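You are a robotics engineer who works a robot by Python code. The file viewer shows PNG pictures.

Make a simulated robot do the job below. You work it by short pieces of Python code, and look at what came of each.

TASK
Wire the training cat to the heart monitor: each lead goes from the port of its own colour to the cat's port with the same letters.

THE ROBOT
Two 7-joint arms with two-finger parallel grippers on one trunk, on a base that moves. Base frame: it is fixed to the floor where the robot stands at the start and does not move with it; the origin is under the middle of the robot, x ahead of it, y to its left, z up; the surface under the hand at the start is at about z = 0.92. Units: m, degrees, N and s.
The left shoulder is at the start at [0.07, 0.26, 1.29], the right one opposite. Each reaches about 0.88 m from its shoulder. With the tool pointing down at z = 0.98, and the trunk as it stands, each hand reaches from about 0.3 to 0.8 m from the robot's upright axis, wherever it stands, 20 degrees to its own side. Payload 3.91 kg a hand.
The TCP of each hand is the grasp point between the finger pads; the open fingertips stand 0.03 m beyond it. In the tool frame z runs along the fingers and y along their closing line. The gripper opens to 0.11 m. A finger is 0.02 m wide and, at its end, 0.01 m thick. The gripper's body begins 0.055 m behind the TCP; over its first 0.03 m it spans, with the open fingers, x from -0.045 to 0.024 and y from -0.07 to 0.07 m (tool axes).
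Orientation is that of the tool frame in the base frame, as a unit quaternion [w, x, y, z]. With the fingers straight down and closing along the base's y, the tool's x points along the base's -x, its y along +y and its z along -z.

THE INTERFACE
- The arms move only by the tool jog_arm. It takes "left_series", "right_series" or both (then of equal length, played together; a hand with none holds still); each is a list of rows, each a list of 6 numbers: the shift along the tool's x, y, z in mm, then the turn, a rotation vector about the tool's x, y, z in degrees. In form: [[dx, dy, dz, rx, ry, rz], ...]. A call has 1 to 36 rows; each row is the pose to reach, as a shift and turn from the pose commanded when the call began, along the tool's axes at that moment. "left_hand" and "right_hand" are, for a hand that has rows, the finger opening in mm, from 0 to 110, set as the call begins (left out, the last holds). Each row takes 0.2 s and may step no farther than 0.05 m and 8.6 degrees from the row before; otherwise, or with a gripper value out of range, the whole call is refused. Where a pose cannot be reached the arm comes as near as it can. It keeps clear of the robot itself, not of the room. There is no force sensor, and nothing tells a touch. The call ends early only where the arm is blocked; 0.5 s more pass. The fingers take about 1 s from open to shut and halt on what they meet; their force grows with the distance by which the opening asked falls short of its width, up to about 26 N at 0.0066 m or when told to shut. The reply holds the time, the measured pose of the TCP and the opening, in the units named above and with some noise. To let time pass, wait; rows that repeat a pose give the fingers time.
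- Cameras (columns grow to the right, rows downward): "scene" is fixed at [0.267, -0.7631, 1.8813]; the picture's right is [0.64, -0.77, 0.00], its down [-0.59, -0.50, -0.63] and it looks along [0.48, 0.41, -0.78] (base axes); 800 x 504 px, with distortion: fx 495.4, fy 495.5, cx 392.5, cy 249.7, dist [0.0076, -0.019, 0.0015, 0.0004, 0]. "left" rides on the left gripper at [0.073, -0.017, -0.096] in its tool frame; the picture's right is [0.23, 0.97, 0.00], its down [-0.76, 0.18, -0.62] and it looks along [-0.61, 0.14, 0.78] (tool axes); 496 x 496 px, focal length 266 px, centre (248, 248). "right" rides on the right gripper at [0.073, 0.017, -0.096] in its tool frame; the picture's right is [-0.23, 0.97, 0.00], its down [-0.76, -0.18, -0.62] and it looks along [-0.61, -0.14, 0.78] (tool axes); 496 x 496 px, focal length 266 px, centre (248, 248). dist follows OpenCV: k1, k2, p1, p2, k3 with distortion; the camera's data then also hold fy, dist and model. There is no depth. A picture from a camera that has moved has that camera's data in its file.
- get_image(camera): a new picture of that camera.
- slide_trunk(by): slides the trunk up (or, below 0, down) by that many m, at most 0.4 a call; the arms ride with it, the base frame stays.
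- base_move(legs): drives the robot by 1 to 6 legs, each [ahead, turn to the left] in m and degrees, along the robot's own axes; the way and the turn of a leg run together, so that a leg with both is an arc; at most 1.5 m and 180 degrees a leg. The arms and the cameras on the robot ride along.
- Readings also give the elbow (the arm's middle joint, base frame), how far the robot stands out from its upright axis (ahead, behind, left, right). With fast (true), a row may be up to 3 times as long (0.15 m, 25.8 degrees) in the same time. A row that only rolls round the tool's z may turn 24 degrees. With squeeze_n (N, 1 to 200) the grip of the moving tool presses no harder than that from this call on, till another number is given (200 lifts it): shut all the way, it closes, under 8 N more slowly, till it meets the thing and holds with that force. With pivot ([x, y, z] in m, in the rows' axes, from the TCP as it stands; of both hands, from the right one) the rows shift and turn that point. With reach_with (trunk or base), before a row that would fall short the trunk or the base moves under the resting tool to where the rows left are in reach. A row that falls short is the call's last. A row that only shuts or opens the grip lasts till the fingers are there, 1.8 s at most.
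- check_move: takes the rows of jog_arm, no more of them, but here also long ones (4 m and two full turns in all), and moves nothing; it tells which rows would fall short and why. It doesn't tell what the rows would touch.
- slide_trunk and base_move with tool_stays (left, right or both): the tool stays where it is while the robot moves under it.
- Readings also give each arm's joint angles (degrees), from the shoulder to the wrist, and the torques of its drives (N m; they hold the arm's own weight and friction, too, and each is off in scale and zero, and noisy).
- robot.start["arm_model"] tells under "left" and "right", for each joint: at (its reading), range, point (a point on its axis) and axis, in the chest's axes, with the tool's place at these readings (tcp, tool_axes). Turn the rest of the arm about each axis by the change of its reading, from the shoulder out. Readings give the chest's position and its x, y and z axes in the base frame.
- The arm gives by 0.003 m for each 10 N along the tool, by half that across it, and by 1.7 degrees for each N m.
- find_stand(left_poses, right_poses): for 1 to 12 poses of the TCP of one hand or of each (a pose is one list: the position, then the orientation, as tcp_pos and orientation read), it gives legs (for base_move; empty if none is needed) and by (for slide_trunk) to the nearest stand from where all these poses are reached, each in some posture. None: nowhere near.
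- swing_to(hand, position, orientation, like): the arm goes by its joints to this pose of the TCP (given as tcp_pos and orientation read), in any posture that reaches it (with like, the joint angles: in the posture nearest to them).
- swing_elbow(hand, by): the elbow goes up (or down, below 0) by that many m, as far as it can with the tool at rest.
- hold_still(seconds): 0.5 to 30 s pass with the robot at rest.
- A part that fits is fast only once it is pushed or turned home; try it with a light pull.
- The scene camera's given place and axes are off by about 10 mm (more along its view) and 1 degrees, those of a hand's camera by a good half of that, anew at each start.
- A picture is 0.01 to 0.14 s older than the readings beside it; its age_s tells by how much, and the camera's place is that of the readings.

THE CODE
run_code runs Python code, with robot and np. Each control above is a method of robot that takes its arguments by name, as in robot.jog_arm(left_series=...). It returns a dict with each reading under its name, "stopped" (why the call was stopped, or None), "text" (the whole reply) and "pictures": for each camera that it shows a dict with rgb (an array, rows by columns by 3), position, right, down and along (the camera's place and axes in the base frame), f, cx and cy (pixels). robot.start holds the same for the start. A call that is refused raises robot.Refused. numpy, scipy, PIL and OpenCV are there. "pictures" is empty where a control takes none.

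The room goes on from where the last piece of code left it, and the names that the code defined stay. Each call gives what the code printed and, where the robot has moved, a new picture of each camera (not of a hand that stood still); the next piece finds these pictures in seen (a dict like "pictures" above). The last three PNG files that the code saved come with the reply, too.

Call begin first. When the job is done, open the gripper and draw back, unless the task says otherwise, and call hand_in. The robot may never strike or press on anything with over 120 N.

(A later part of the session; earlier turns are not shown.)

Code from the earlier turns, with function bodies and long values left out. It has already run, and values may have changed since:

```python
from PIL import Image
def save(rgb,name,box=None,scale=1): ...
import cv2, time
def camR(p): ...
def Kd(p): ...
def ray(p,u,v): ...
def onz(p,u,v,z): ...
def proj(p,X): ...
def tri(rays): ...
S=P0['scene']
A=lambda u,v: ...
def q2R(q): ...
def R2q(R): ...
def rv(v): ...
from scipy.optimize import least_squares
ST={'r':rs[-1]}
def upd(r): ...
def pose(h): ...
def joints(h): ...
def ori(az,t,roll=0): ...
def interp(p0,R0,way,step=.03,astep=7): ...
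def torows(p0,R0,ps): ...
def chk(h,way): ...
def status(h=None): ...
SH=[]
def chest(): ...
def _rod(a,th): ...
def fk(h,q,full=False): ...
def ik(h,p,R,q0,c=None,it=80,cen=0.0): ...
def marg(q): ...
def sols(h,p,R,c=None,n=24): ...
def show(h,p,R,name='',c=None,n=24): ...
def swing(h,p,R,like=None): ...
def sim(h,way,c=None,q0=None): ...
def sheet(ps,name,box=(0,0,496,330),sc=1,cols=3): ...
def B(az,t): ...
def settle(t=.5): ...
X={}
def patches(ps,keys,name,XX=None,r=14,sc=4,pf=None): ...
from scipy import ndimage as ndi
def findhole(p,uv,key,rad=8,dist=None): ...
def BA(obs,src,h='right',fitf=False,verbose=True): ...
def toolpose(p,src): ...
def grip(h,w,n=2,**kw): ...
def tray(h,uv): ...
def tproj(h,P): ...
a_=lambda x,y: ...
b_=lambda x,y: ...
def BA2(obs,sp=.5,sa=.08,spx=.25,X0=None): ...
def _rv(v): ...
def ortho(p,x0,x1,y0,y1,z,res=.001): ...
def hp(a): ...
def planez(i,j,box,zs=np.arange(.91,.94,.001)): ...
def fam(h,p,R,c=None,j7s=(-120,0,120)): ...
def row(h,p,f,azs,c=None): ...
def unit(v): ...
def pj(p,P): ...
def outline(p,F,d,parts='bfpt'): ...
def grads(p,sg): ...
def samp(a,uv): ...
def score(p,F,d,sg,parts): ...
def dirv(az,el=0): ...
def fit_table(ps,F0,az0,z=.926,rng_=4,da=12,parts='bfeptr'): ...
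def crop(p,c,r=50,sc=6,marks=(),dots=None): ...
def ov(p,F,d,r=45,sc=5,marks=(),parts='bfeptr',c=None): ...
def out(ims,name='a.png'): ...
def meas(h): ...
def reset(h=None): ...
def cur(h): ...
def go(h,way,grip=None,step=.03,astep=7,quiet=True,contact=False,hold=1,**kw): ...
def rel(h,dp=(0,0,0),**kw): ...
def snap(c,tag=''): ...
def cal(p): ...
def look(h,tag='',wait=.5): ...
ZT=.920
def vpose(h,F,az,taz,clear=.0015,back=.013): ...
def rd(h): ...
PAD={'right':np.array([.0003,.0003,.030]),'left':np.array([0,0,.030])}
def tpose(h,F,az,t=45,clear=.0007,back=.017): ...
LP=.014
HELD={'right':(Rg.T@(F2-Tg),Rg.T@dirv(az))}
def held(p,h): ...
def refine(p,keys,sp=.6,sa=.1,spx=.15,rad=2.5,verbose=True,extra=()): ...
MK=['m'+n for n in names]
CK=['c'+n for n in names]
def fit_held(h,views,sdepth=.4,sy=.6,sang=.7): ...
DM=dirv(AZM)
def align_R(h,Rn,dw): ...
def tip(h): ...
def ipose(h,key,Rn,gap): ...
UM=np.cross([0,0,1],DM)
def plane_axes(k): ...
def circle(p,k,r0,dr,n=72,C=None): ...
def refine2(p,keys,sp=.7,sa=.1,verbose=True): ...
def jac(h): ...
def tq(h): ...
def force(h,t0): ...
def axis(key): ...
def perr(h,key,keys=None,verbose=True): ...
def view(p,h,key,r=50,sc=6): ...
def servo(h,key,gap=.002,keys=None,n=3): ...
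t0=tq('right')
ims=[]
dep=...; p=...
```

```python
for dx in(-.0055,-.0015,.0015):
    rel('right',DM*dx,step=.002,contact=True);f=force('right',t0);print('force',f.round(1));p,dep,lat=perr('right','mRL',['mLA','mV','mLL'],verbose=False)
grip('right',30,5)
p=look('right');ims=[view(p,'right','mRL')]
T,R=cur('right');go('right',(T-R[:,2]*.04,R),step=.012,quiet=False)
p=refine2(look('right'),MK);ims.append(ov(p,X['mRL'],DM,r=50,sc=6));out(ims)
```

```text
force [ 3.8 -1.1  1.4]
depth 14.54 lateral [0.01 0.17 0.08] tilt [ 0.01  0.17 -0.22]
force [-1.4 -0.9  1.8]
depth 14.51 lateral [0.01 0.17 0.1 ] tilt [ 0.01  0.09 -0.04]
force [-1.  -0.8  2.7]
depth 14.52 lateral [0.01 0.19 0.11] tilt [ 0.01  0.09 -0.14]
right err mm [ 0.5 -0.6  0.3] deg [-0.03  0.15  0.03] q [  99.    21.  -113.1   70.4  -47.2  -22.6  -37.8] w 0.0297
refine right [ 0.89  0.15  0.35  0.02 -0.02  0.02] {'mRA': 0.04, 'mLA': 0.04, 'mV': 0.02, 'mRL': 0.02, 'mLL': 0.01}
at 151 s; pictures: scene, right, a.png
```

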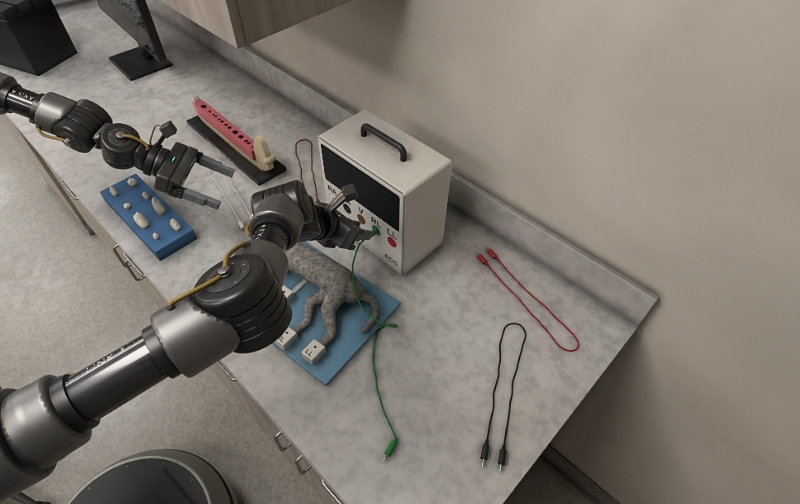

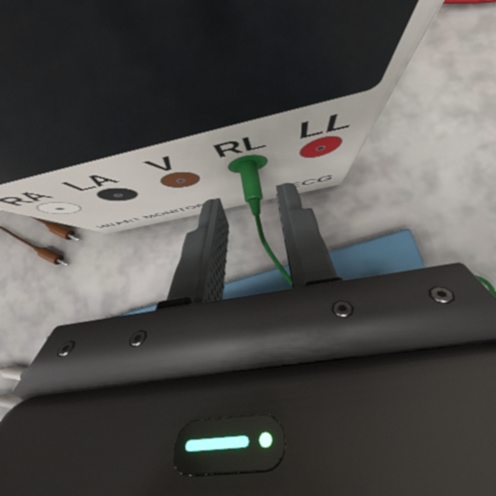

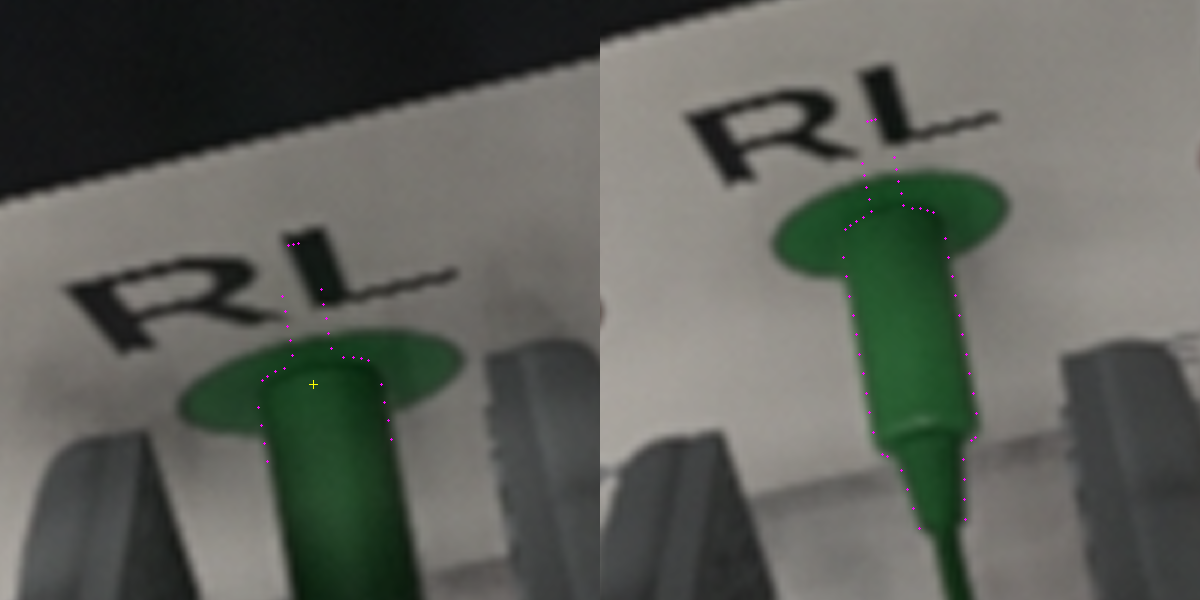

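```python
sp_={'cRA':A(166,747),'cLA':A(229,820),'cV':A(416,807),'cRL':A(427,970),'cLL':A(540,1027),'mRA':A(612,434),'mLA':A(668,474),'mV':A(725,517),'mRL':A(786,561),'mLL':A(848,607)}
Pw=[X[k] for k in sp_];U=[np.array(v)-.5 for v in sp_.values()]
Pw+=[np.array([.512,-.4807,.926]),np.array([.5115,-.5129,.926])];U+=[np.array(B_)-.5 for B_ in((330+128/4,220+825/4),(330+181/4,220+870/4))]
def mks(x):
    Rc=_rv(x[3:])@camR(S);q={k:v for k,v in S.items() if k!='rgb'};q.update(position=S['position']+x[:3]/1000,right=Rc[:,0],down=Rc[:,1],along=Rc[:,2]);return q
o=least_squares(lambda x:np.r_[(proj(mks(x),np.array(Pw))-np.array(U)).ravel()/.3,x[:3]/15,x[3:]/1.5],np.zeros(6));print(o.x,abs(o.fun[:-6]).max()*.3)
SC=mks(o.x)
def scene():
    q=dict(SC);q['rgb']=robot.get_image(camera='scene')['pictures']['scene']['rgb'];return q
def topview(p,x0=.38,x1=1.08,y0=-.85,y1=.45,z=.926,res=.001,name='a.png',grid=.1):
    a=ortho(p,x0,x1,y0,y1,z,res).copy()
    for x in np.arange(np.ceil(x0/grid)*grid,x1,grid):
        for y in np.arange(np.ceil(y0/grid)*grid,y1,grid):
            c=(int((y1-y)/res),int((x1-x)/res));cv2.drawMarker(a,c,(255,255,0),cv2.MARKER_CROSS,7,1)
            if x-x0<grid:cv2.putText(a,'%.2f'%y,(c[0]-15,a.shape[0]-4),0,.4,(255,255,0),1)
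            if y1-y<=grid+1e-6:cv2.putText(a,'%.2f'%x,(2,c[1]+4),0,.4,(255,255,0),1)
    if name:Image.fromarray(a).save(name)
    return a
go('right',[([.68,-.3,1.14],B(0,35)),([.56,-.5,1.08],B(15,10))],grip=60)
p=look('right');topview(p,.42,.78,-.75,-.3,res=.0005,name='b.png',grid=.05)
S0=dict(SC);S0['rgb']=S['rgb'];topview(S0)
```

```text
[ 16.8291   9.1441 -14.3573   0.6069  -0.4985   0.405 ] 0.5832012642260906
at 155 s; pictures: scene, right, b.png, a.png
```

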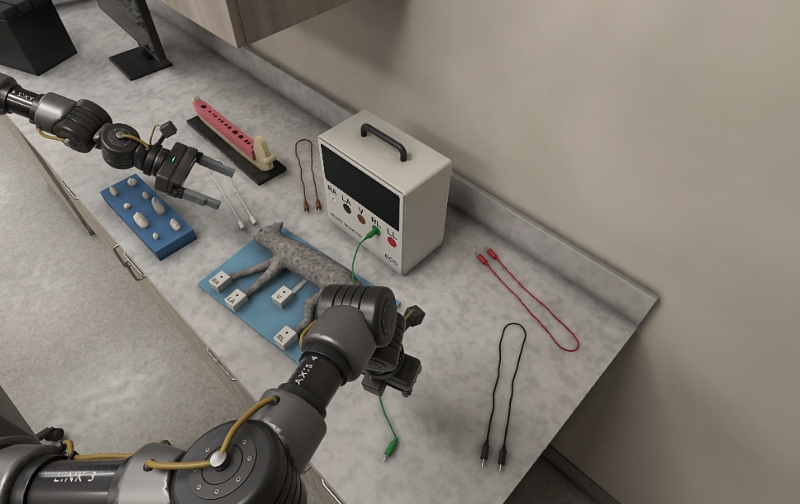

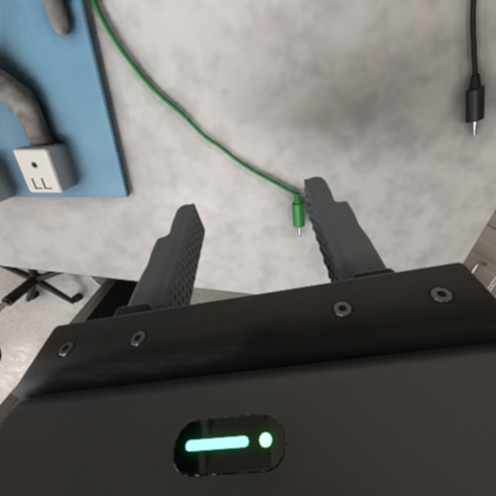

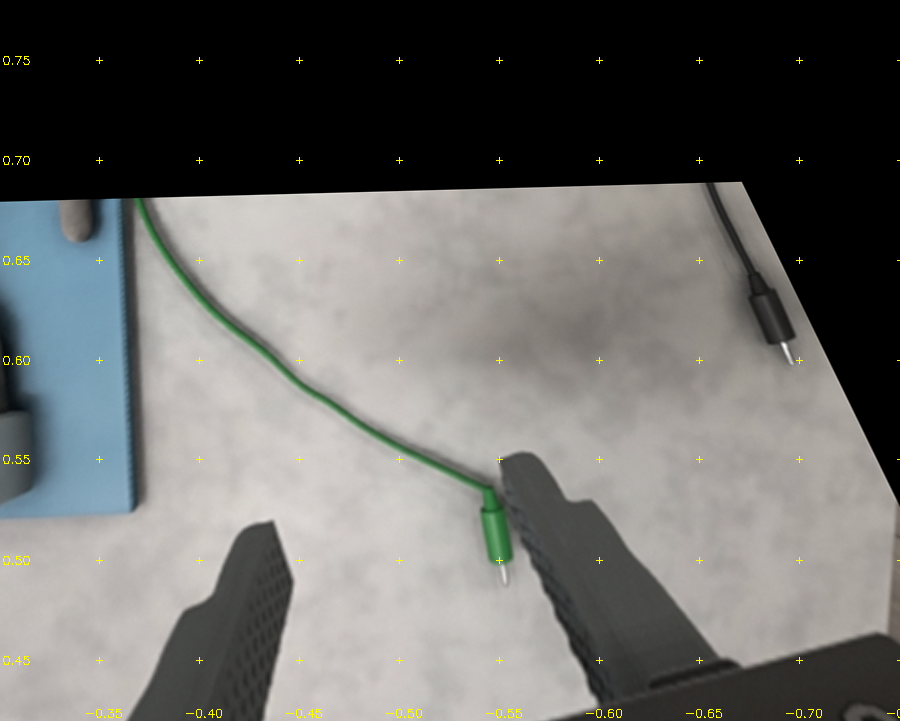

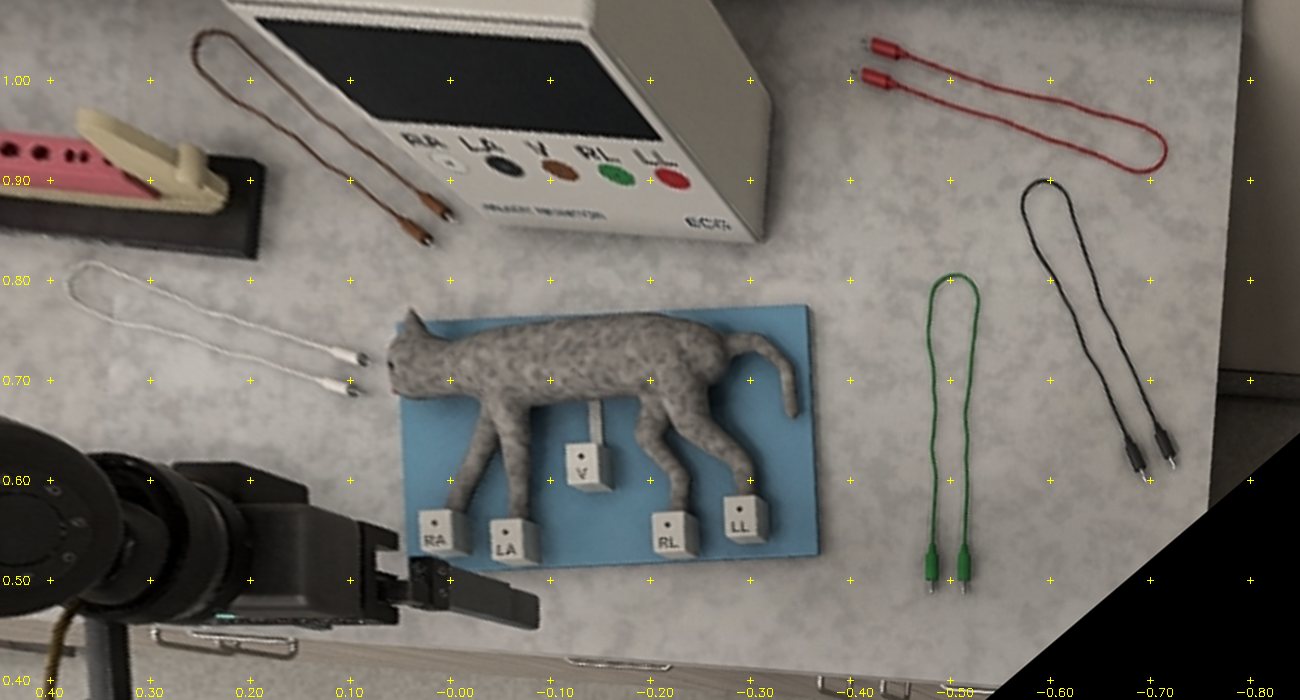

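```python
def vpick(h,F,az,taz,opening=28,parts='bfer',hover=.03,check=True):
    T,R=vpose(h,F,az,taz,clear=.001)
    if not go(h,(T+[0,0,hover],R),grip=opening):return
    p=look(h);F,az2,sc_=fit_table([p],F,az,rng_=2.7,da=6,parts=parts);print('fit',F,round(az2,1),round(sc_,2))
    T,R=vpose(h,F,az2,taz+az2-az,clear=.001)
    go(h,(T+[0,0,.012],R),step=.01);t0=tq(h);go(h,(T,R),step=.005,contact=True);print('force',force(h,t0).round(1))
    w=grip(h,0,6);print('width',w);return ov(p,F,dirv(az2),r=60,sc=3),w
def place(h,z=.9512,opening=34):
    p_,R_=cur(h);go(h,([p_[0],p_[1],z+.008],R_),step=.012);go(h,([p_[0],p_[1],z],R_),step=.004,contact=True)
    settle(1.0);grip(h,17,4);grip(h,opening,3);rel(h,(0,0,.05),step=.015)
def tpick(h,F,az,t=45,opening=28,parts='bfer',back=.017,close=True):
    T,R=tpose(h,F,az,t,back=back)
    if not go(h,(T+[0,0,.022],R),grip=opening):return
    p=look(h);F,az,sc_=fit_table([p],F,az,rng_=2.7,da=6,parts=parts);print('fit',F,round(az,1),round(sc_,2))
    T,R=tpose(h,F,az,t,back=back)
    go(h,(T+[0,0,.008],R),step=.01);t0=tq(h);go(h,(T,R),step=.004,contact=True);HELD.pop(h,None);print('force',force(h,t0).round(1))
    p2=look(h);HELD[h]=(p2['R'].T@(F+[0,0,.0004]-p2['T']),p2['R'].T@dirv(az))
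    if close:print('width',grip(h,0,6))
    print('held',HELD[h]);return [ov(p,F,dirv(az),r=50,sc=4),ov(p2,F,dirv(az),r=50,sc=4)]
HELD.pop('right',None)
F,az,sc_=fit_table([p],[.5,-.551],189,parts='bfe');print(F,az,sc_)
T,R=vpose('right',F,az,az)
way=[([.53,-.53,1.04],B(-70,0)),([.52,-.54,1.02],B(-130,0)),(T+[0,0,.04],R)]
way2=[(T+[0,0,.025],R),([.54,-.58,.975],B(-110,0)),([.58,-.58,.975],B(-60,0)),([.60,-.58,.975],B(-20,0))]
print(sim('right',way+way2))
go('right',way,grip=28)
im,w=vpick('right',F,az,az)
if .009<w<.013:
    go('right',way2,step=.015);place('right')
p=look('right');out([im]);topview(p,.52,.70,-.68,-.48,res=.00033,name='b.png',grid=.02)
```

```text
[ 0.5012 -0.5503  0.926 ] 190.45066812678644 5.7416189106527735
(array([  96.,   40., -132.,   40.,  -66.,   32.,  -65.]), 10, np.float64(0.0))
fit [ 0.5014 -0.5501  0.926 ] 190.9 5.1
force [ 0.3 -0.8  0.6]
width 0.0115
at 179 s; pictures: scene, right, a.png, b.png
```

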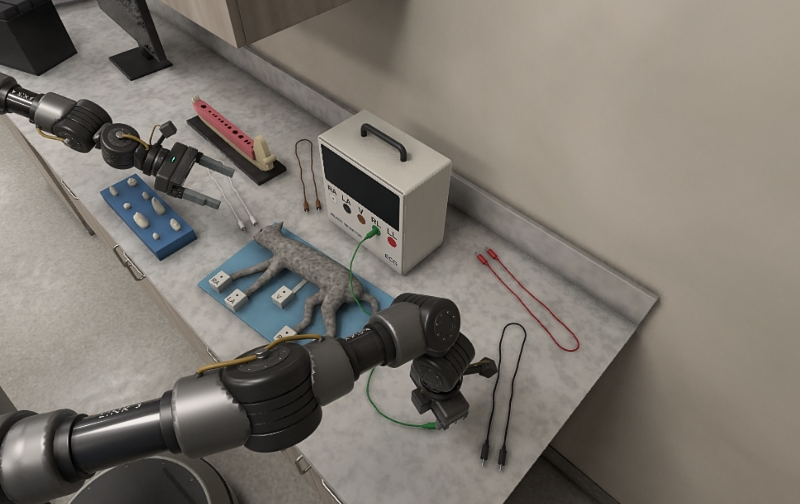

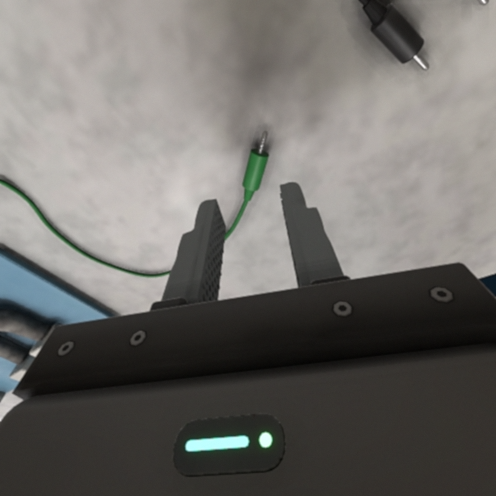

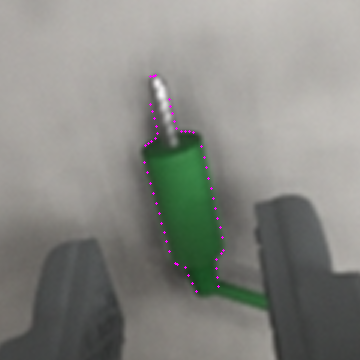

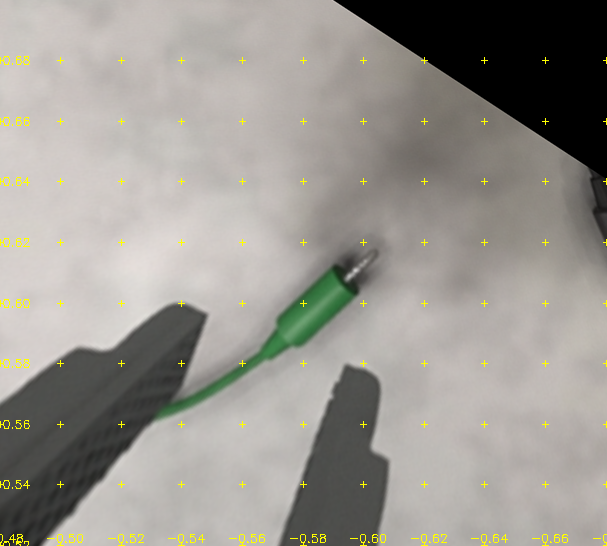

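```python
F,az,sc_=fit_table([p],[.607,-.594],-48);print(F,az,sc_)
T,R=tpose('right',F,az)
way=[(T+[0,0,.06],B(az,25)),(T+[0,0,.022],R)]
print(sim('right',way+[(T,R)]),chk('right',way+[(T,R)]))
go('right',way,grip=28)
ims=tpick('right',F,az)
rel('right',(0,0,.05),step=.015);p=look('right')
Hn=fit_held('right',[(p,p,'hfpt')],sdepth=.1,sang=.3);HELD['right']=Hn
out(ims+[ov(p,*held(p,'right'),r=40,sc=5,parts='hfpt')])
R1=cur('right')[1]
wayc=[([.58,-.52,1.05],B(-20,45)@rv([0,0,0])),([.56,-.47,1.06],B(10,45)@rv([0,0,60])),([.54,-.40,1.06],B(35,45)@rv([0,0,120])),([.52,-.33,1.07],ori(45,45))]
for sg in(1,-1):
    w_=[([.58,-.52,1.05],B(-20,45)),([.56,-.47,1.06],B(10,45)@rv([0,0,60*sg])),([.54,-.40,1.06],B(35,45)@rv([0,0,120*sg])),([.52,-.33,1.07],ori(45,45))]
    print(sg,sim('right',w_),[(w[1]@HELD['right'][1]).round(2) for w in w_])
```

```text
[ 0.6079 -0.5939  0.926 ] -47.01905165557894 5.679023465793541
(array([  87.,   58., -113.,   90.,  -53.,  -46.,  -16.]), 15, np.float64(0.0)) every row is in reach
fit [ 0.6089 -0.5936  0.926 ] -47.3 3.71
force [ 0.8 -0.1 -1.2]
width 0.0119
held (array([0.0072, 0.0006, 0.0383]), array([ 0.7087, -0.0009,  0.7055]))
held fit [ 0.85 -0.56  0.    0.1   0.02]
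1 (array([ 83.,  73., -88., 119., -42.,  -4.,  88.]), 25, np.float64(0.0)) [array([ 0.94, -0.34,  0.  ]), array([ 0.84, -0.47, -0.25]), array([ 0.55, -0.36, -0.75]), array([-0., -0., -1.])]
-1 (array([  59.,   48.,   10.,  143.,  -83.,    8., -171.]), 1, np.float64(339.2)) [array([ 0.94, -0.34,  0.  ]), array([ 0.63,  0.73, -0.25]), array([-0.15,  0.65, -0.75]), array([-0., -0., -1.])]
at 189 s; pictures: scene, right, a.png
```

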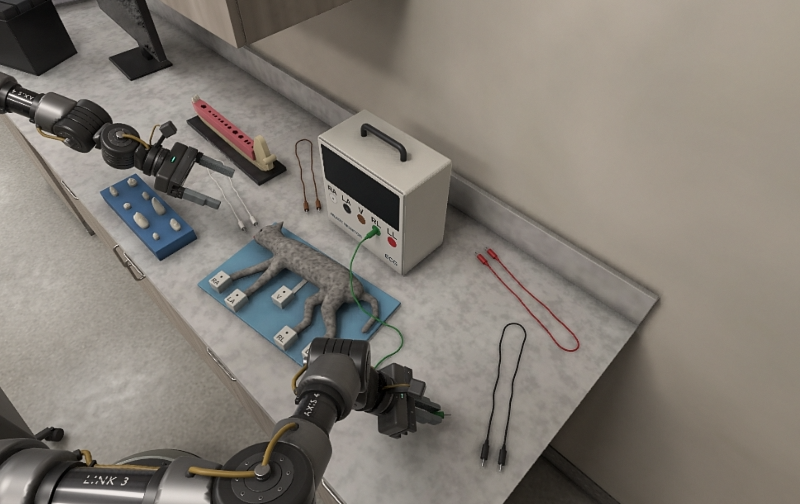

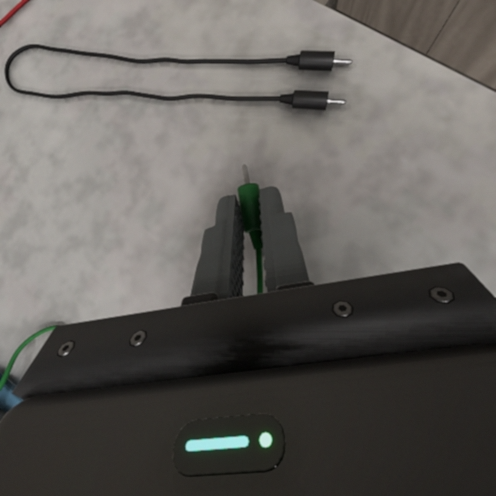

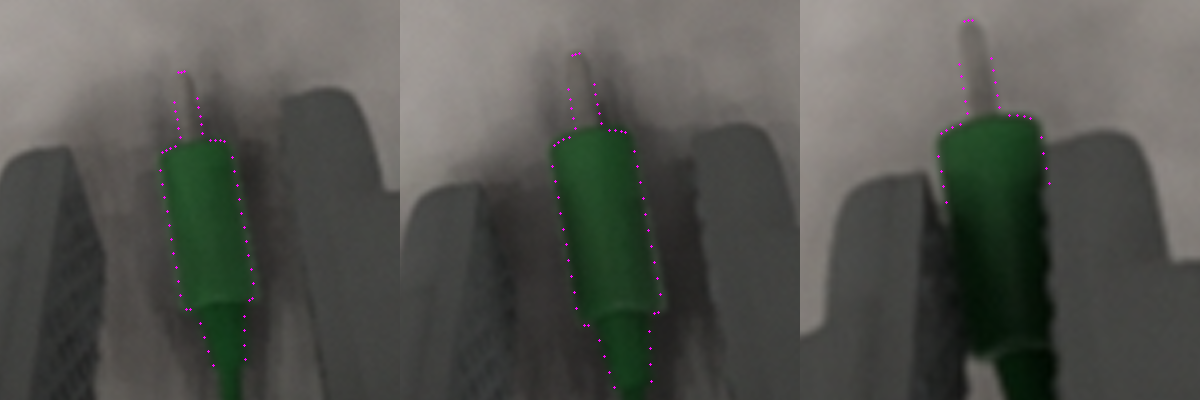

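```python
wl=[([.55,0.0,1.12],B(-60,62)),([.50,-.10,1.05],B(-65,65))];print(sim('left',wl),chk('left',wl))
go('left',wl,grip=110)
T,R=ipose('right','cRL',ori(45,45),.025)
w_=[([.58,-.52,1.05],B(-20,45)),([.56,-.47,1.06],B(10,45)@rv([0,0,60])),([.54,-.40,1.07],B(35,45)@rv([0,0,120])),([.52,-.33,1.08],ori(45,45)),(T+[0,0,.03],R),(T,R)]
print(sim('right',w_))
go('right',w_,step=.02,quiet=False)
p,dep,lat=perr('right','cRL');pl=refine2(look('left',wait=0),['cRL','cLL','cV'])
out([view(p,'right','cRL',r=60,sc=5),ov(pl,*held(p,'right'),r=40,sc=7.5,marks=[(pj(pl,X['cRL'])[0],(255,255,0))])])
```

```text
(array([  78.,   19., -102.,  111.,   -9.,  -31.,  -95.]), 28, np.float64(0.0)) every row is in reach
(array([ 78.,  62., -90., 121., -38., -16.,  92.]), 22, np.float64(0.0))
right err mm [ 0.3  0.4 -0.4] deg [-0.07  0.06  0.14] q [  87.    61.  -105.8  120.   -28.7  -16.3   91.5] w 0.0119
refine right [ 0.36 -0.19  0.21  0.03  0.03  0.06] {'cLA': 0.04, 'cV': 0.07, 'cRL': 0.04, 'cLL': 0.01}
depth -24.88 lateral [0.53 0.35 0.  ] tilt [-0.14  0.02  0.  ]
refine left [ 0.28 -0.3   0.17 -0.02 -0.01  0.01] {'cRL': 0.01, 'cV': 0.01}
at 199 s; pictures: scene, right, left, a.png
```

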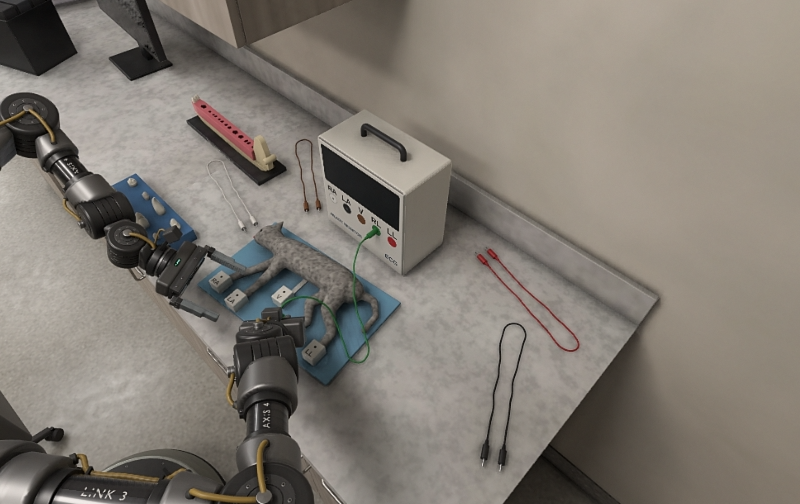

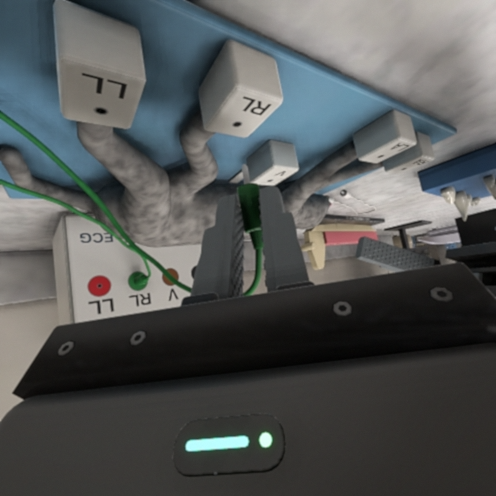

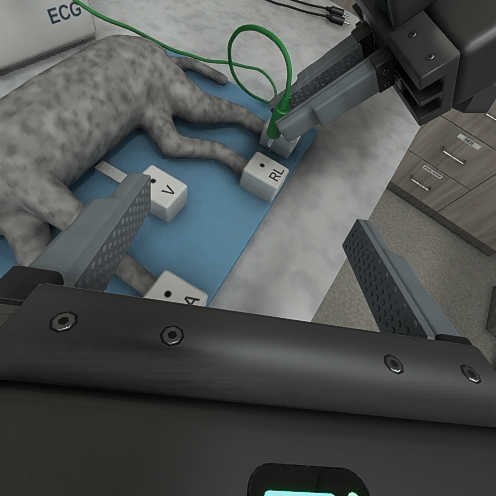

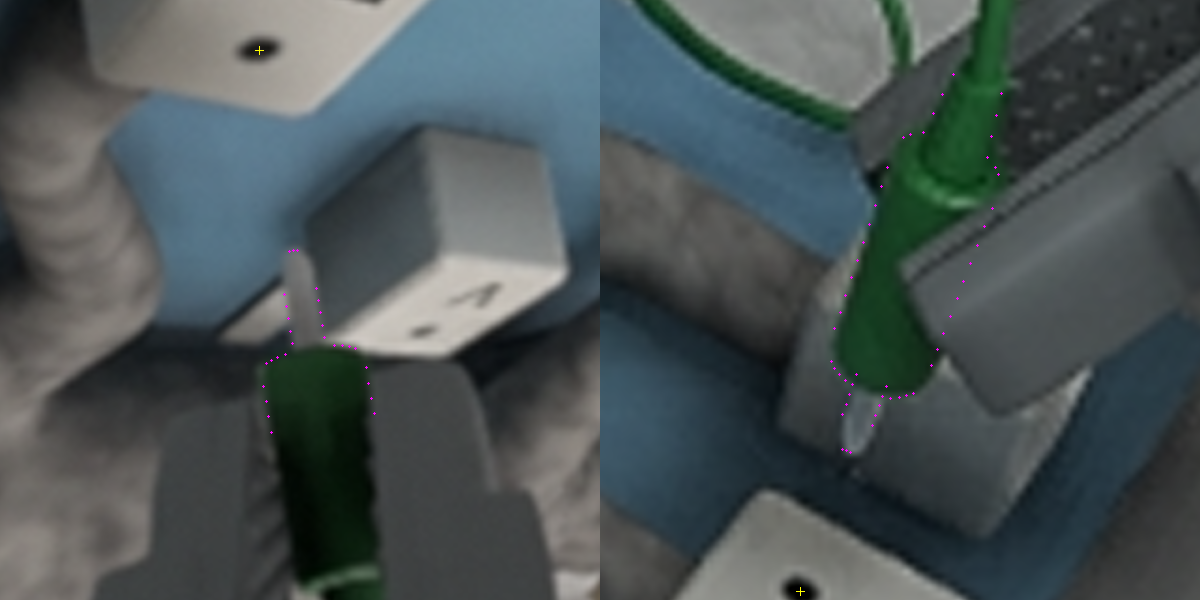

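```python
HELD['right']=fit_held('right',[(p,p,'hfpt'),(p,pl,'hfptr')],sdepth=2)
out([view(p,'right','cRL',r=40,sc=5),ov(pl,*held(p,'right'),r=25,sc=8)],'b.png')
def push(h,key,keys,fmax=16,log=True):
    a=axis(key);t0=tq(h);ims=[];tot=0
    p,dep,lat=perr(h,key,keys,verbose=False);d0=dep;last=dep
    for i in range(14):
        st=.003 if dep<.008 and tot+d0-dep<.003 else .002
        rel(h,a*st,step=.0015,contact=True,);tot+=st;f=force(h,t0);print('cmd %.1f force'%((tot+d0)*1000),f.round(1),end=' ')
        last=dep;p,dep,lat=perr(h,key,keys,verbose=False);ims.append(view(p,h,key,r=40,sc=4))
        if dep<.003 and f@a>7: print('BLOCKED at the mouth');return False,t0,tot+d0,dep,ims
        if dep>.0133 and dep-last<.0004 and f@a>9: return True,t0,tot+d0,dep,ims
        if f@a>fmax: print('force limit');return dep>.0133,t0,tot+d0,dep,ims
    return False,t0,tot+d0,dep,ims
_go=go
def go(h,way,grip=None,step=.03,astep=7,quiet=True,contact=False,hold=1,**kw):
    if not contact:return _go(h,way,grip,step,astep,quiet,contact,hold,**kw)
    import io,contextlib
    b=io.StringIO()
    with contextlib.redirect_stdout(b):ok=_go(h,way,grip,step,astep,quiet,contact,hold,**kw)
    if not ok:print(b.getvalue())
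    return ok
p,dep,lat=perr('right','cRL',verbose=False);rel('right',-lat+np.array([0,0,dep+.006]),step=.008,contact=True)
p,dep,lat=servo('right','cRL',gap=.003);pl=refine2(look('left',wait=0),['cRL','cV'])
out([view(p,'right','cRL',r=40,sc=7.5),ov(pl,*held(p,'right'),r=30,sc=10,marks=[(pj(pl,X['cRL'])[0],(255,255,0))])])
```

```text
held fit [-0.13  0.06 -0.31  0.66  0.1 ]
depth -24.99 lateral [0.21 0.21 0.  ] tilt [-0.49  0.53  0.  ]
refine right [ 0.32 -0.28  0.22  0.04  0.02 -0.04] {'cRA': 0.04, 'cLA': 0.3, 'cV': 1.26, 'cRL': 0.08, 'cLL': 0.05}
depth -6.12 lateral [-0.27 -0.15  0.  ] tilt [-0.55  0.53  0.01]
refine right [ 0.78 -0.19 -0.06  0.06  0.01  0.01] {'cLA': 0.03, 'cRL': 0.1, 'cLL': 0.06}
depth -2.85 lateral [0.69 0.39 0.  ] tilt [-0.51  0.58  0.01]
refine right [ 0.18 -0.34  0.02  0.03 -0.    0.05] {'cLA': 0.03, 'cRL': 0.05, 'cLL': 0.02}
depth -2.60 lateral [-0.58  0.25  0.  ] tilt [-0.45  0.54  0.  ]
refine right [ 0.02 -0.01  0.09  0.07  0.01  0.05] {'cLA': 0.04, 'cRL': 0.09, 'cLL': 0.05}
depth -3.31 lateral [-0.27  0.1   0.  ] tilt [-0.47  0.6   0.01]
refine left [ 0.41 -0.09  0.31 -0.03 -0.01  0.04] {'cRL': 0.03, 'cV': 0.02}
at 204 s; pictures: scene, right, b.png, a.png
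```

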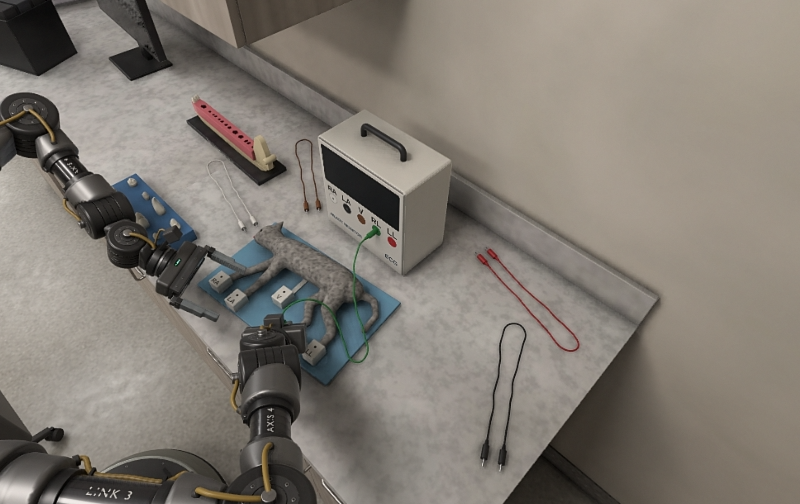

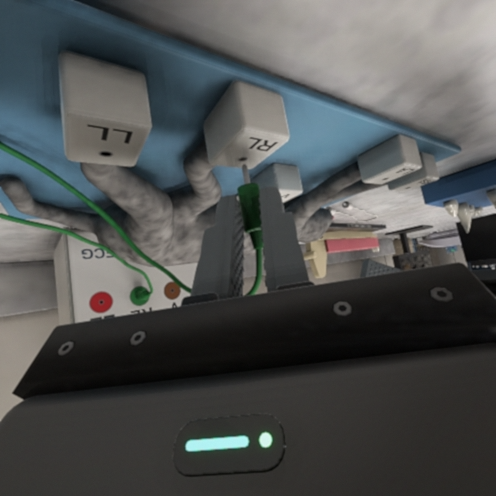

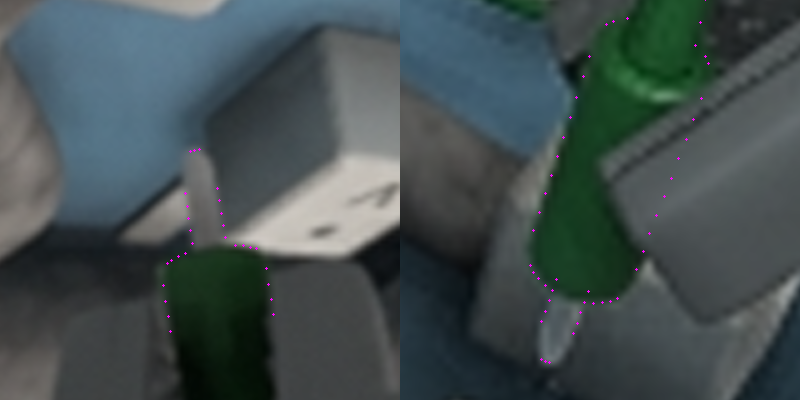

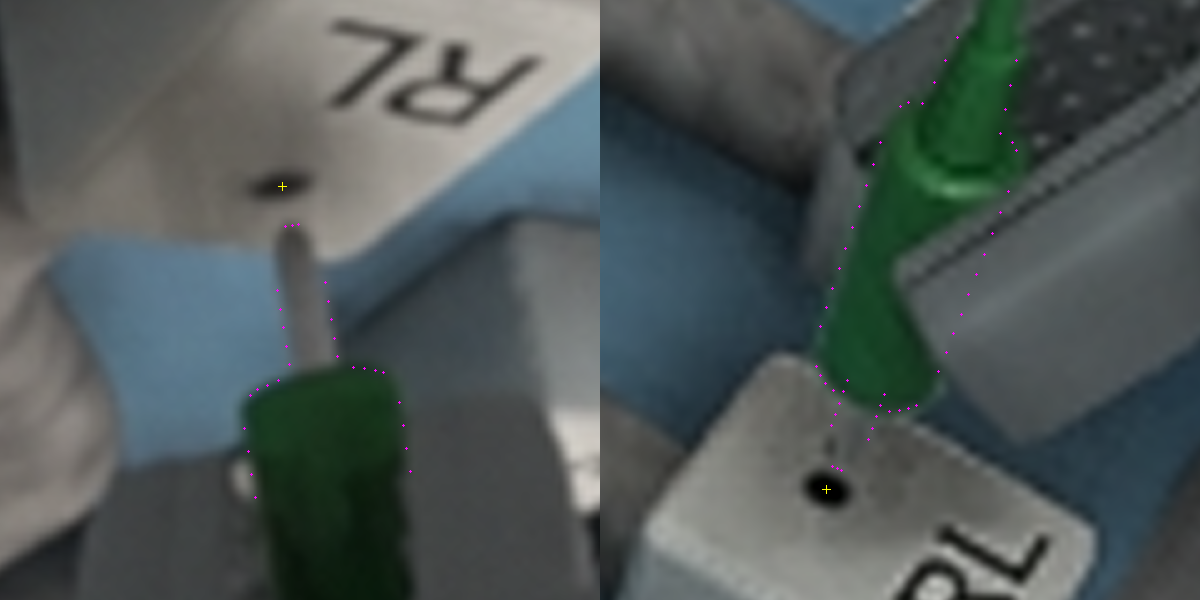

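```python
ok,t0,cmd,dep,ims=push('right','cRL',['cLL','cLA'])
print(ok,cmd,dep);out(ims[::2][:4]+ims[-1:])
```

```text
depth -3.44 lateral [-0.54  0.01  0.  ] tilt [-0.46  0.57  0.  ]
cmd -0.4 force [ 1.   1.  -1.3] depth -0.25 lateral [ 0.   -0.11  0.  ] tilt [-0.51  0.59  0.01]
cmd 2.6 force [-0.2 -0.1  0. ] depth 2.89 lateral [-0.46 -0.29  0.  ] tilt [-0.52 -0.44  0.  ]
cmd 5.6 force [-1.  -1.3 -1.3] depth 4.26 lateral [0.19 0.23 0.  ] tilt [-0.43  0.69  0.01]
cmd 8.6 force [-0.4 -0.6 -2.2] depth 7.32 lateral [-0.01  0.17  0.  ] tilt [-0.43  0.58  0.  ]
cmd 11.6 force [-0.5 -0.6 -4.7] depth 8.58 lateral [-0.08  0.17  0.  ] tilt [-0.28  0.72  0.01]
cmd 13.6 force [-1.7 -1.3 -5.6] depth 9.52 lateral [1.05 0.43 0.  ] tilt [-0.2   0.85  0.01]
cmd 15.6 force [-0.   0.1 -9. ] depth 10.03 lateral [-0.23  0.02  0.  ] tilt [0.   0.78 0.01]
cmd 17.6 force [ 0.8  0.9 -8.6] depth 13.09 lateral [0.21 0.26 0.  ] tilt [-0.04  0.78  0.01]
cmd 19.6 force [ 0.4  1.2 -9.6] depth 14.20 lateral [-0.16  0.17  0.  ] tilt [0.04 0.83 0.01]
cmd 21.6 force [ -0.1   1.  -13.6] depth 14.43 lateral [0.43 0.34 0.  ] tilt [0.17 0.92 0.01]
True 0.021557949165377108 0.014425760941717436
at 217 s; pictures: scene, right, a.png
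```

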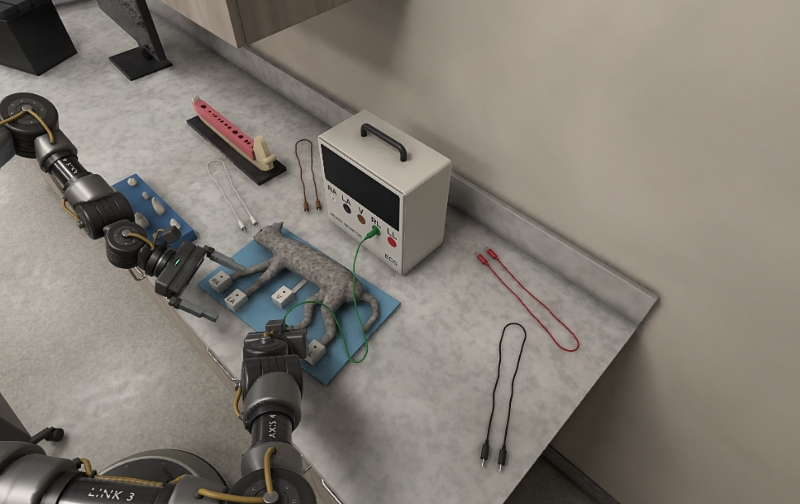

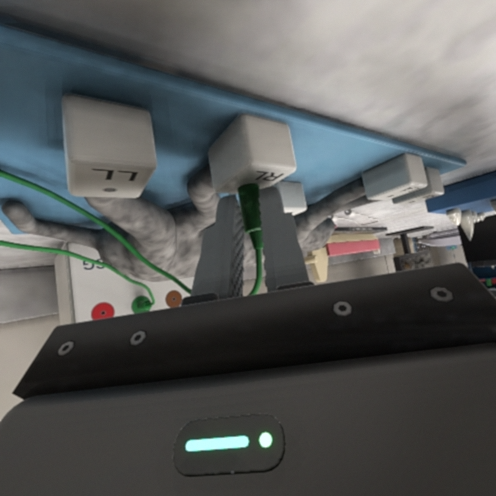

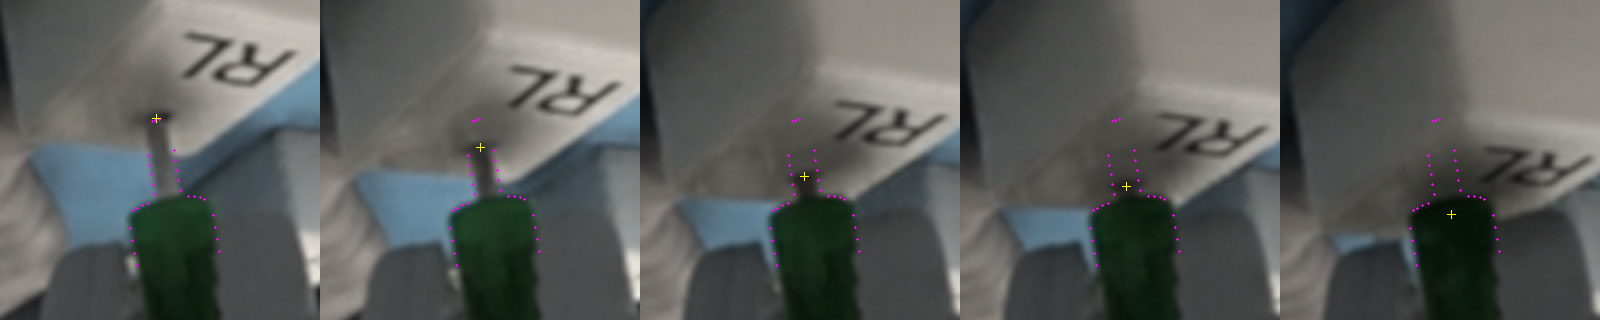

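```python
def finish(h,key,keys,t0,cmd,back=.05,opening=28):
    a=axis(key)
    for tgt in(.0122,.0143):
        rel(h,a*(tgt-cmd),step=.003,contact=True);cmd=tgt;print('cmd',tgt,'force',force(h,t0).round(1),end=' ');p,dep,lat=perr(h,key,keys,verbose=False)
    if dep<.0133:print('NOT HELD');return None
    grip(h,opening,5);HELD.pop(h)
    T,R=cur(h);go(h,(T-R[:,2]*back,R),step=.012,quiet=False)
    p=refine2(look(h),keys);return ov(p,X[key]+a*.0004,a,r=50,sc=5,parts='bfer')
im=finish('right','cRL',['cLL','cLA'],t0,cmd)
pl=refine2(look('left',wait=0),['cLL','cV']);out([im,ov(pl,X['cRL'],axis('cRL'),r=31.25,sc=8,parts='bfer')])
```

```text
cmd 0.0122 force [-0.3 -1.6  6.2] depth 14.28 lateral [0.08 0.1  0.  ] tilt [-0.9   0.38  0.01]
cmd 0.0143 force [-0.6 -2.3  6.1] depth 14.05 lateral [0.15 0.04 0.  ] tilt [-0.58  0.54  0.01]
right err mm [ 0.3  0.2 -0. ] deg [ 0.4  -0.19  0.17] q [  88.4   67.  -108.4  123.7  -27.   -15.    88.8] w 0.0277
refine right [ 0.04 -0.2  -0.05 -0.    0.   -0.  ] {'cLL': 0.0}
refine left [ 0.5  -0.14  0.17  0.   -0.02  0.  ] {'cLL': 0.01, 'cV': 0.01}
at 223 s; pictures: scene, right, a.png
```

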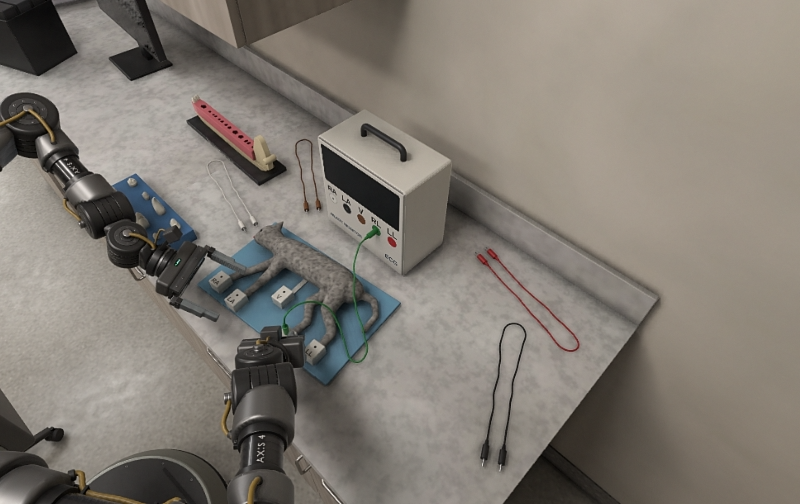

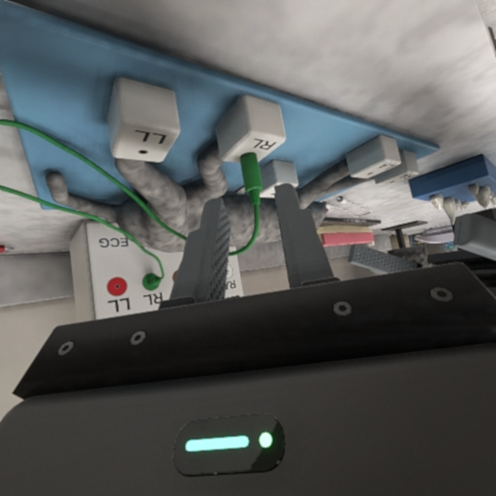

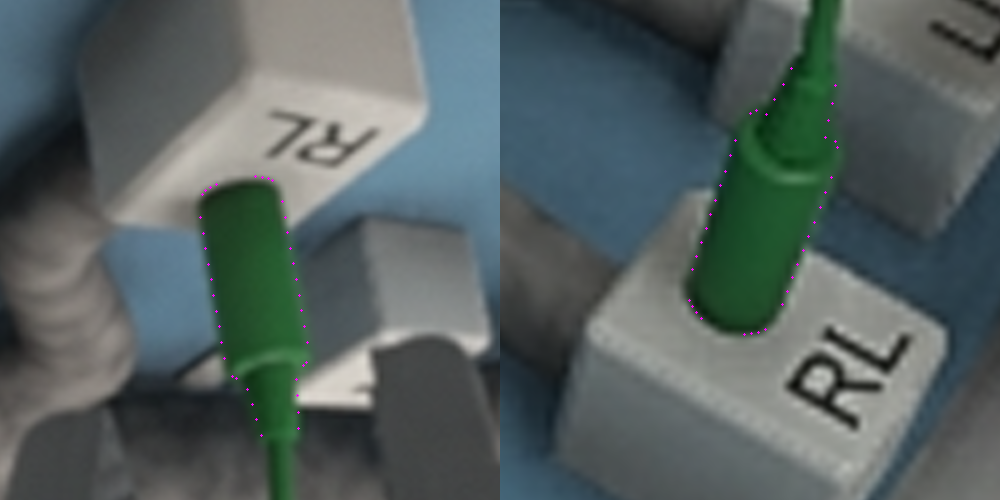

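```python
T,R=cur('right')
go('right',[(T+[-.02,-.03,.05],R),([.47,-.40,1.13],ori(50,35)),([.50,-.42,1.15],B(20,30)@rv([0,0,70])),([.52,-.42,1.15],B(20,30))],grip=60,quiet=False)
go('left',[([.52,0.0,1.13],B(-50,50)),([.56,.2,1.17],B(-10,35))],grip=60,quiet=False)
def base(legs):
    r=upd(robot.base_move(legs=legs));print(r['stopped'],r['robot x, y, heading'],r['stands out']);settle();reset();status()
base([[0,-22],[.06,0]])
p=look('left');topview(p,.45,.95,-.3,.3,res=.0006,name='a.png',grid=.05)
for k in CK+MK:
    u0=pj(p,X[k])[0]
    if 10<u0[0]<486 and 10<u0[1]<290:print(k,u0.round(1),(findhole(p,u0,k,rad=5)[0]-u0).round(1))
```

```text
right err mm [-0.1  0.6  0.4] deg [-0.14  0.31 -0.14] q [ 115.2   70.8 -103.8  116.4  -68.7   -1.3  -63.3] w 0.0596
left err mm [ 0.8 -0.4 -0.2] deg [-0.23 -0.08  0.02] q [ 128.2   30.1 -125.1  122.3  -53.4  -14.1  -12.2] w 0.0606
None [0.0585, -0.0222, -22.0] [0.592, 0.284, 0.504, 0.682]
left [ 0.6524 -0.0498  1.1692] z [ 0.486 -0.304 -0.819] x [ 0.695 -0.434  0.573] w 0.0606 q [128.2, 29.9, -125.0, 122.4, -53.6, -14.1, -12.1] el [0.5402, 0.2412, 1.4919]
right [ 0.3823 -0.6062  1.1484] z [ 0.498 -0.019 -0.867] x [ 0.866 -0.032  0.499] w 0.0596 q [115.1, 71.0, -103.6, 116.5, -68.5, -1.5, -63.2] el [0.0224, -0.662, 1.3547]
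cV [313.2 232.9] [0.4 1. ]
cRL [384.6 256.2] [ 1.7 -0.6]
cLL [425.6 227.2] [ 0.5 -0.5]
mRA [182.4  21.1] [ 0.8 -0. ]
at 236 s; pictures: scene, right, left, a.png
```

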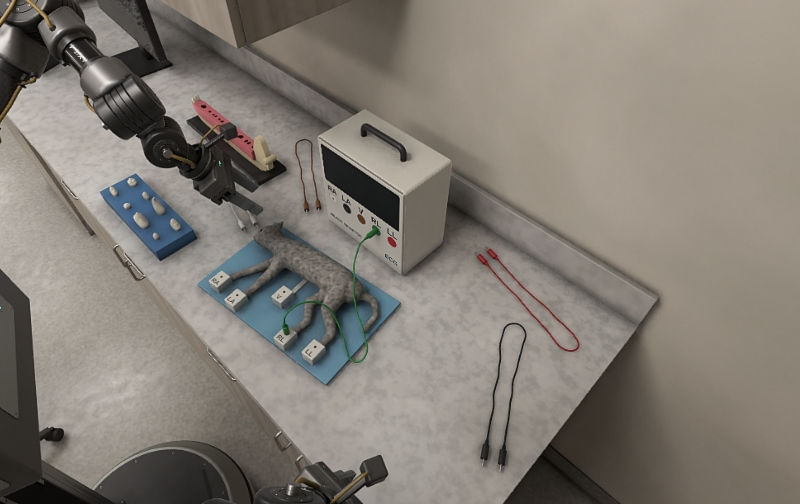

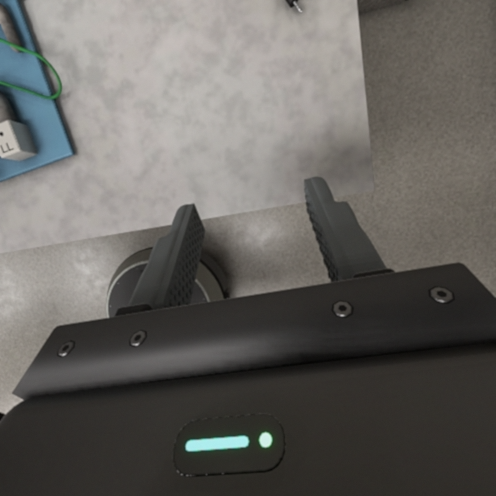

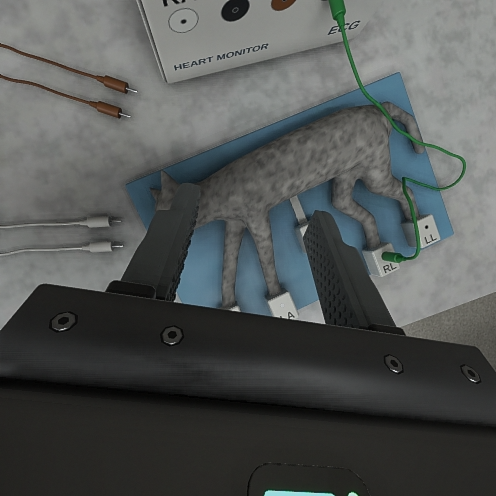

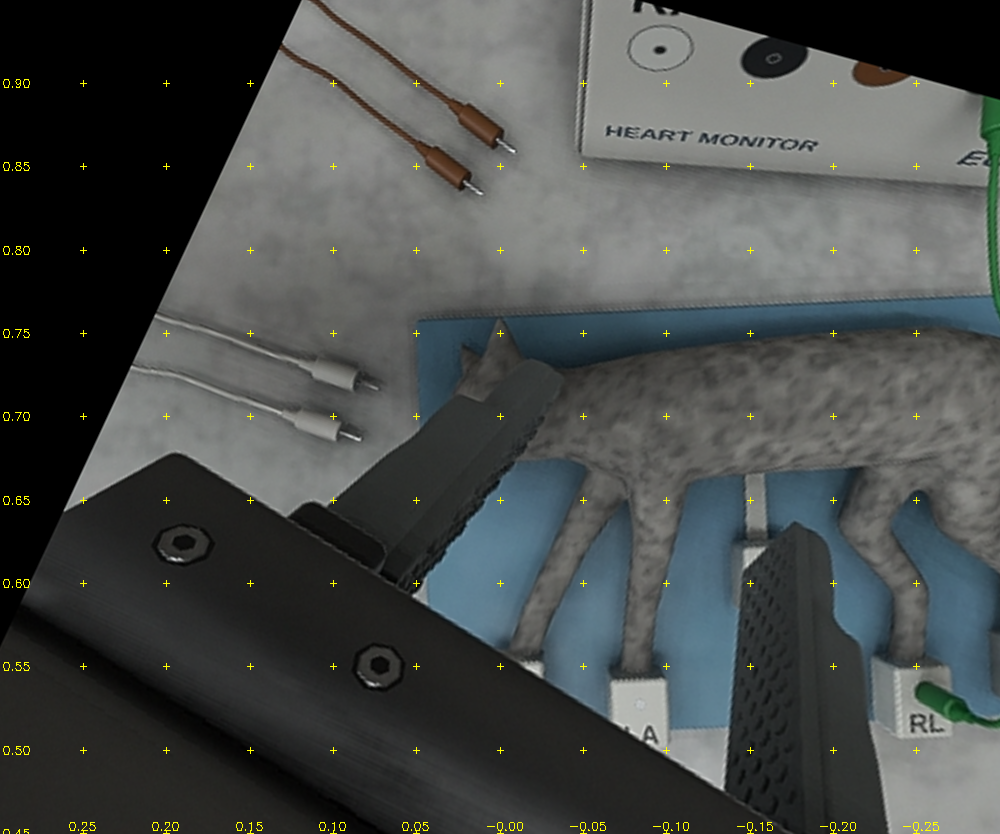

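```python
def cpose(h,P,az,t,clear=0.0):
    R=B(az,t);return np.array([P[0],P[1],ZT+clear])-R@(PAD[h]+[-.0097,0,0]),R
T,R=cpose('left',[.883,.074],22,50)
way=[([.70,.05,1.12],B(-5,45)),(T+[-.03,0,.09],R),(T+[0,0,.04],R)]
print(sim('left',way+[(T,R)]),chk('left',way+[(T,R)]))
row('left',[.61,.12,.926],lambda a:B(a,45),[-130,-110,-90,-60,-30,0,30])
row('left',[.826,-.177,1.025],lambda a:B(a,45),[-4])
row('left',[.613,-.1515,.976],lambda a:ori(a,45),[-90,-60,-45,-30])
```

```text
(array([  85.,   24., -116.,   65.,  -59.,  -43.,   -4.]), 13, np.float64(0.0)) every row is in reach
   az -130 (array([  91.,   55., -126.,   86.,  -41.,   46., -160.]), 12, array([0.36, 0.53, 1.28]))
   az -110 (array([  79.,   67., -107.,   97.,  -38.,   31., -144.]), 28, array([0.3 , 0.57, 1.25]))
   az -90 (array([  67.,   74.,  -96.,  108.,  -29.,   14., -127.]), 36, array([0.25, 0.59, 1.24]))
   az -60 (array([  57.,   78.,  -94.,  123.,  -14.,  -17., -107.]), 21, array([0.22, 0.6 , 1.24]))
   az -30 (array([ 52.,  72., -93., 132.,  -7., -54., -88.]), 12, array([0.24, 0.59, 1.21]))
   az 0 (array([  43.,   59.,  -89.,  134.,   26.,  -90., -100.]), 10, array([0.28, 0.54, 1.13]))
   az 30 None
   az -4 (array([  92.,    6., -107.,   61.,  -63.,  -34.,  -19.]), 21, array([0.51, 0.25, 1.3 ]))
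   az -90 (array([ 76.,  40., -93., 104., -36.,  -6.,  78.]), 40, array([0.43, 0.45, 1.22]))
   az -60 (array([ 75.,  36., -93., 115., -40., -40., 109.]), 29, array([0.44, 0.44, 1.21]))
   az -45 (array([ 79.,  29., -97., 117., -53., -53., 137.]), 27, array([0.47, 0.39, 1.23]))
   az -30 (array([ 103.,    5., -132.,  116.,  -54.,  -49., -170.]), 2, array([0.5 , 0.25, 1.36]))
at 236 s; pictures: scene
```

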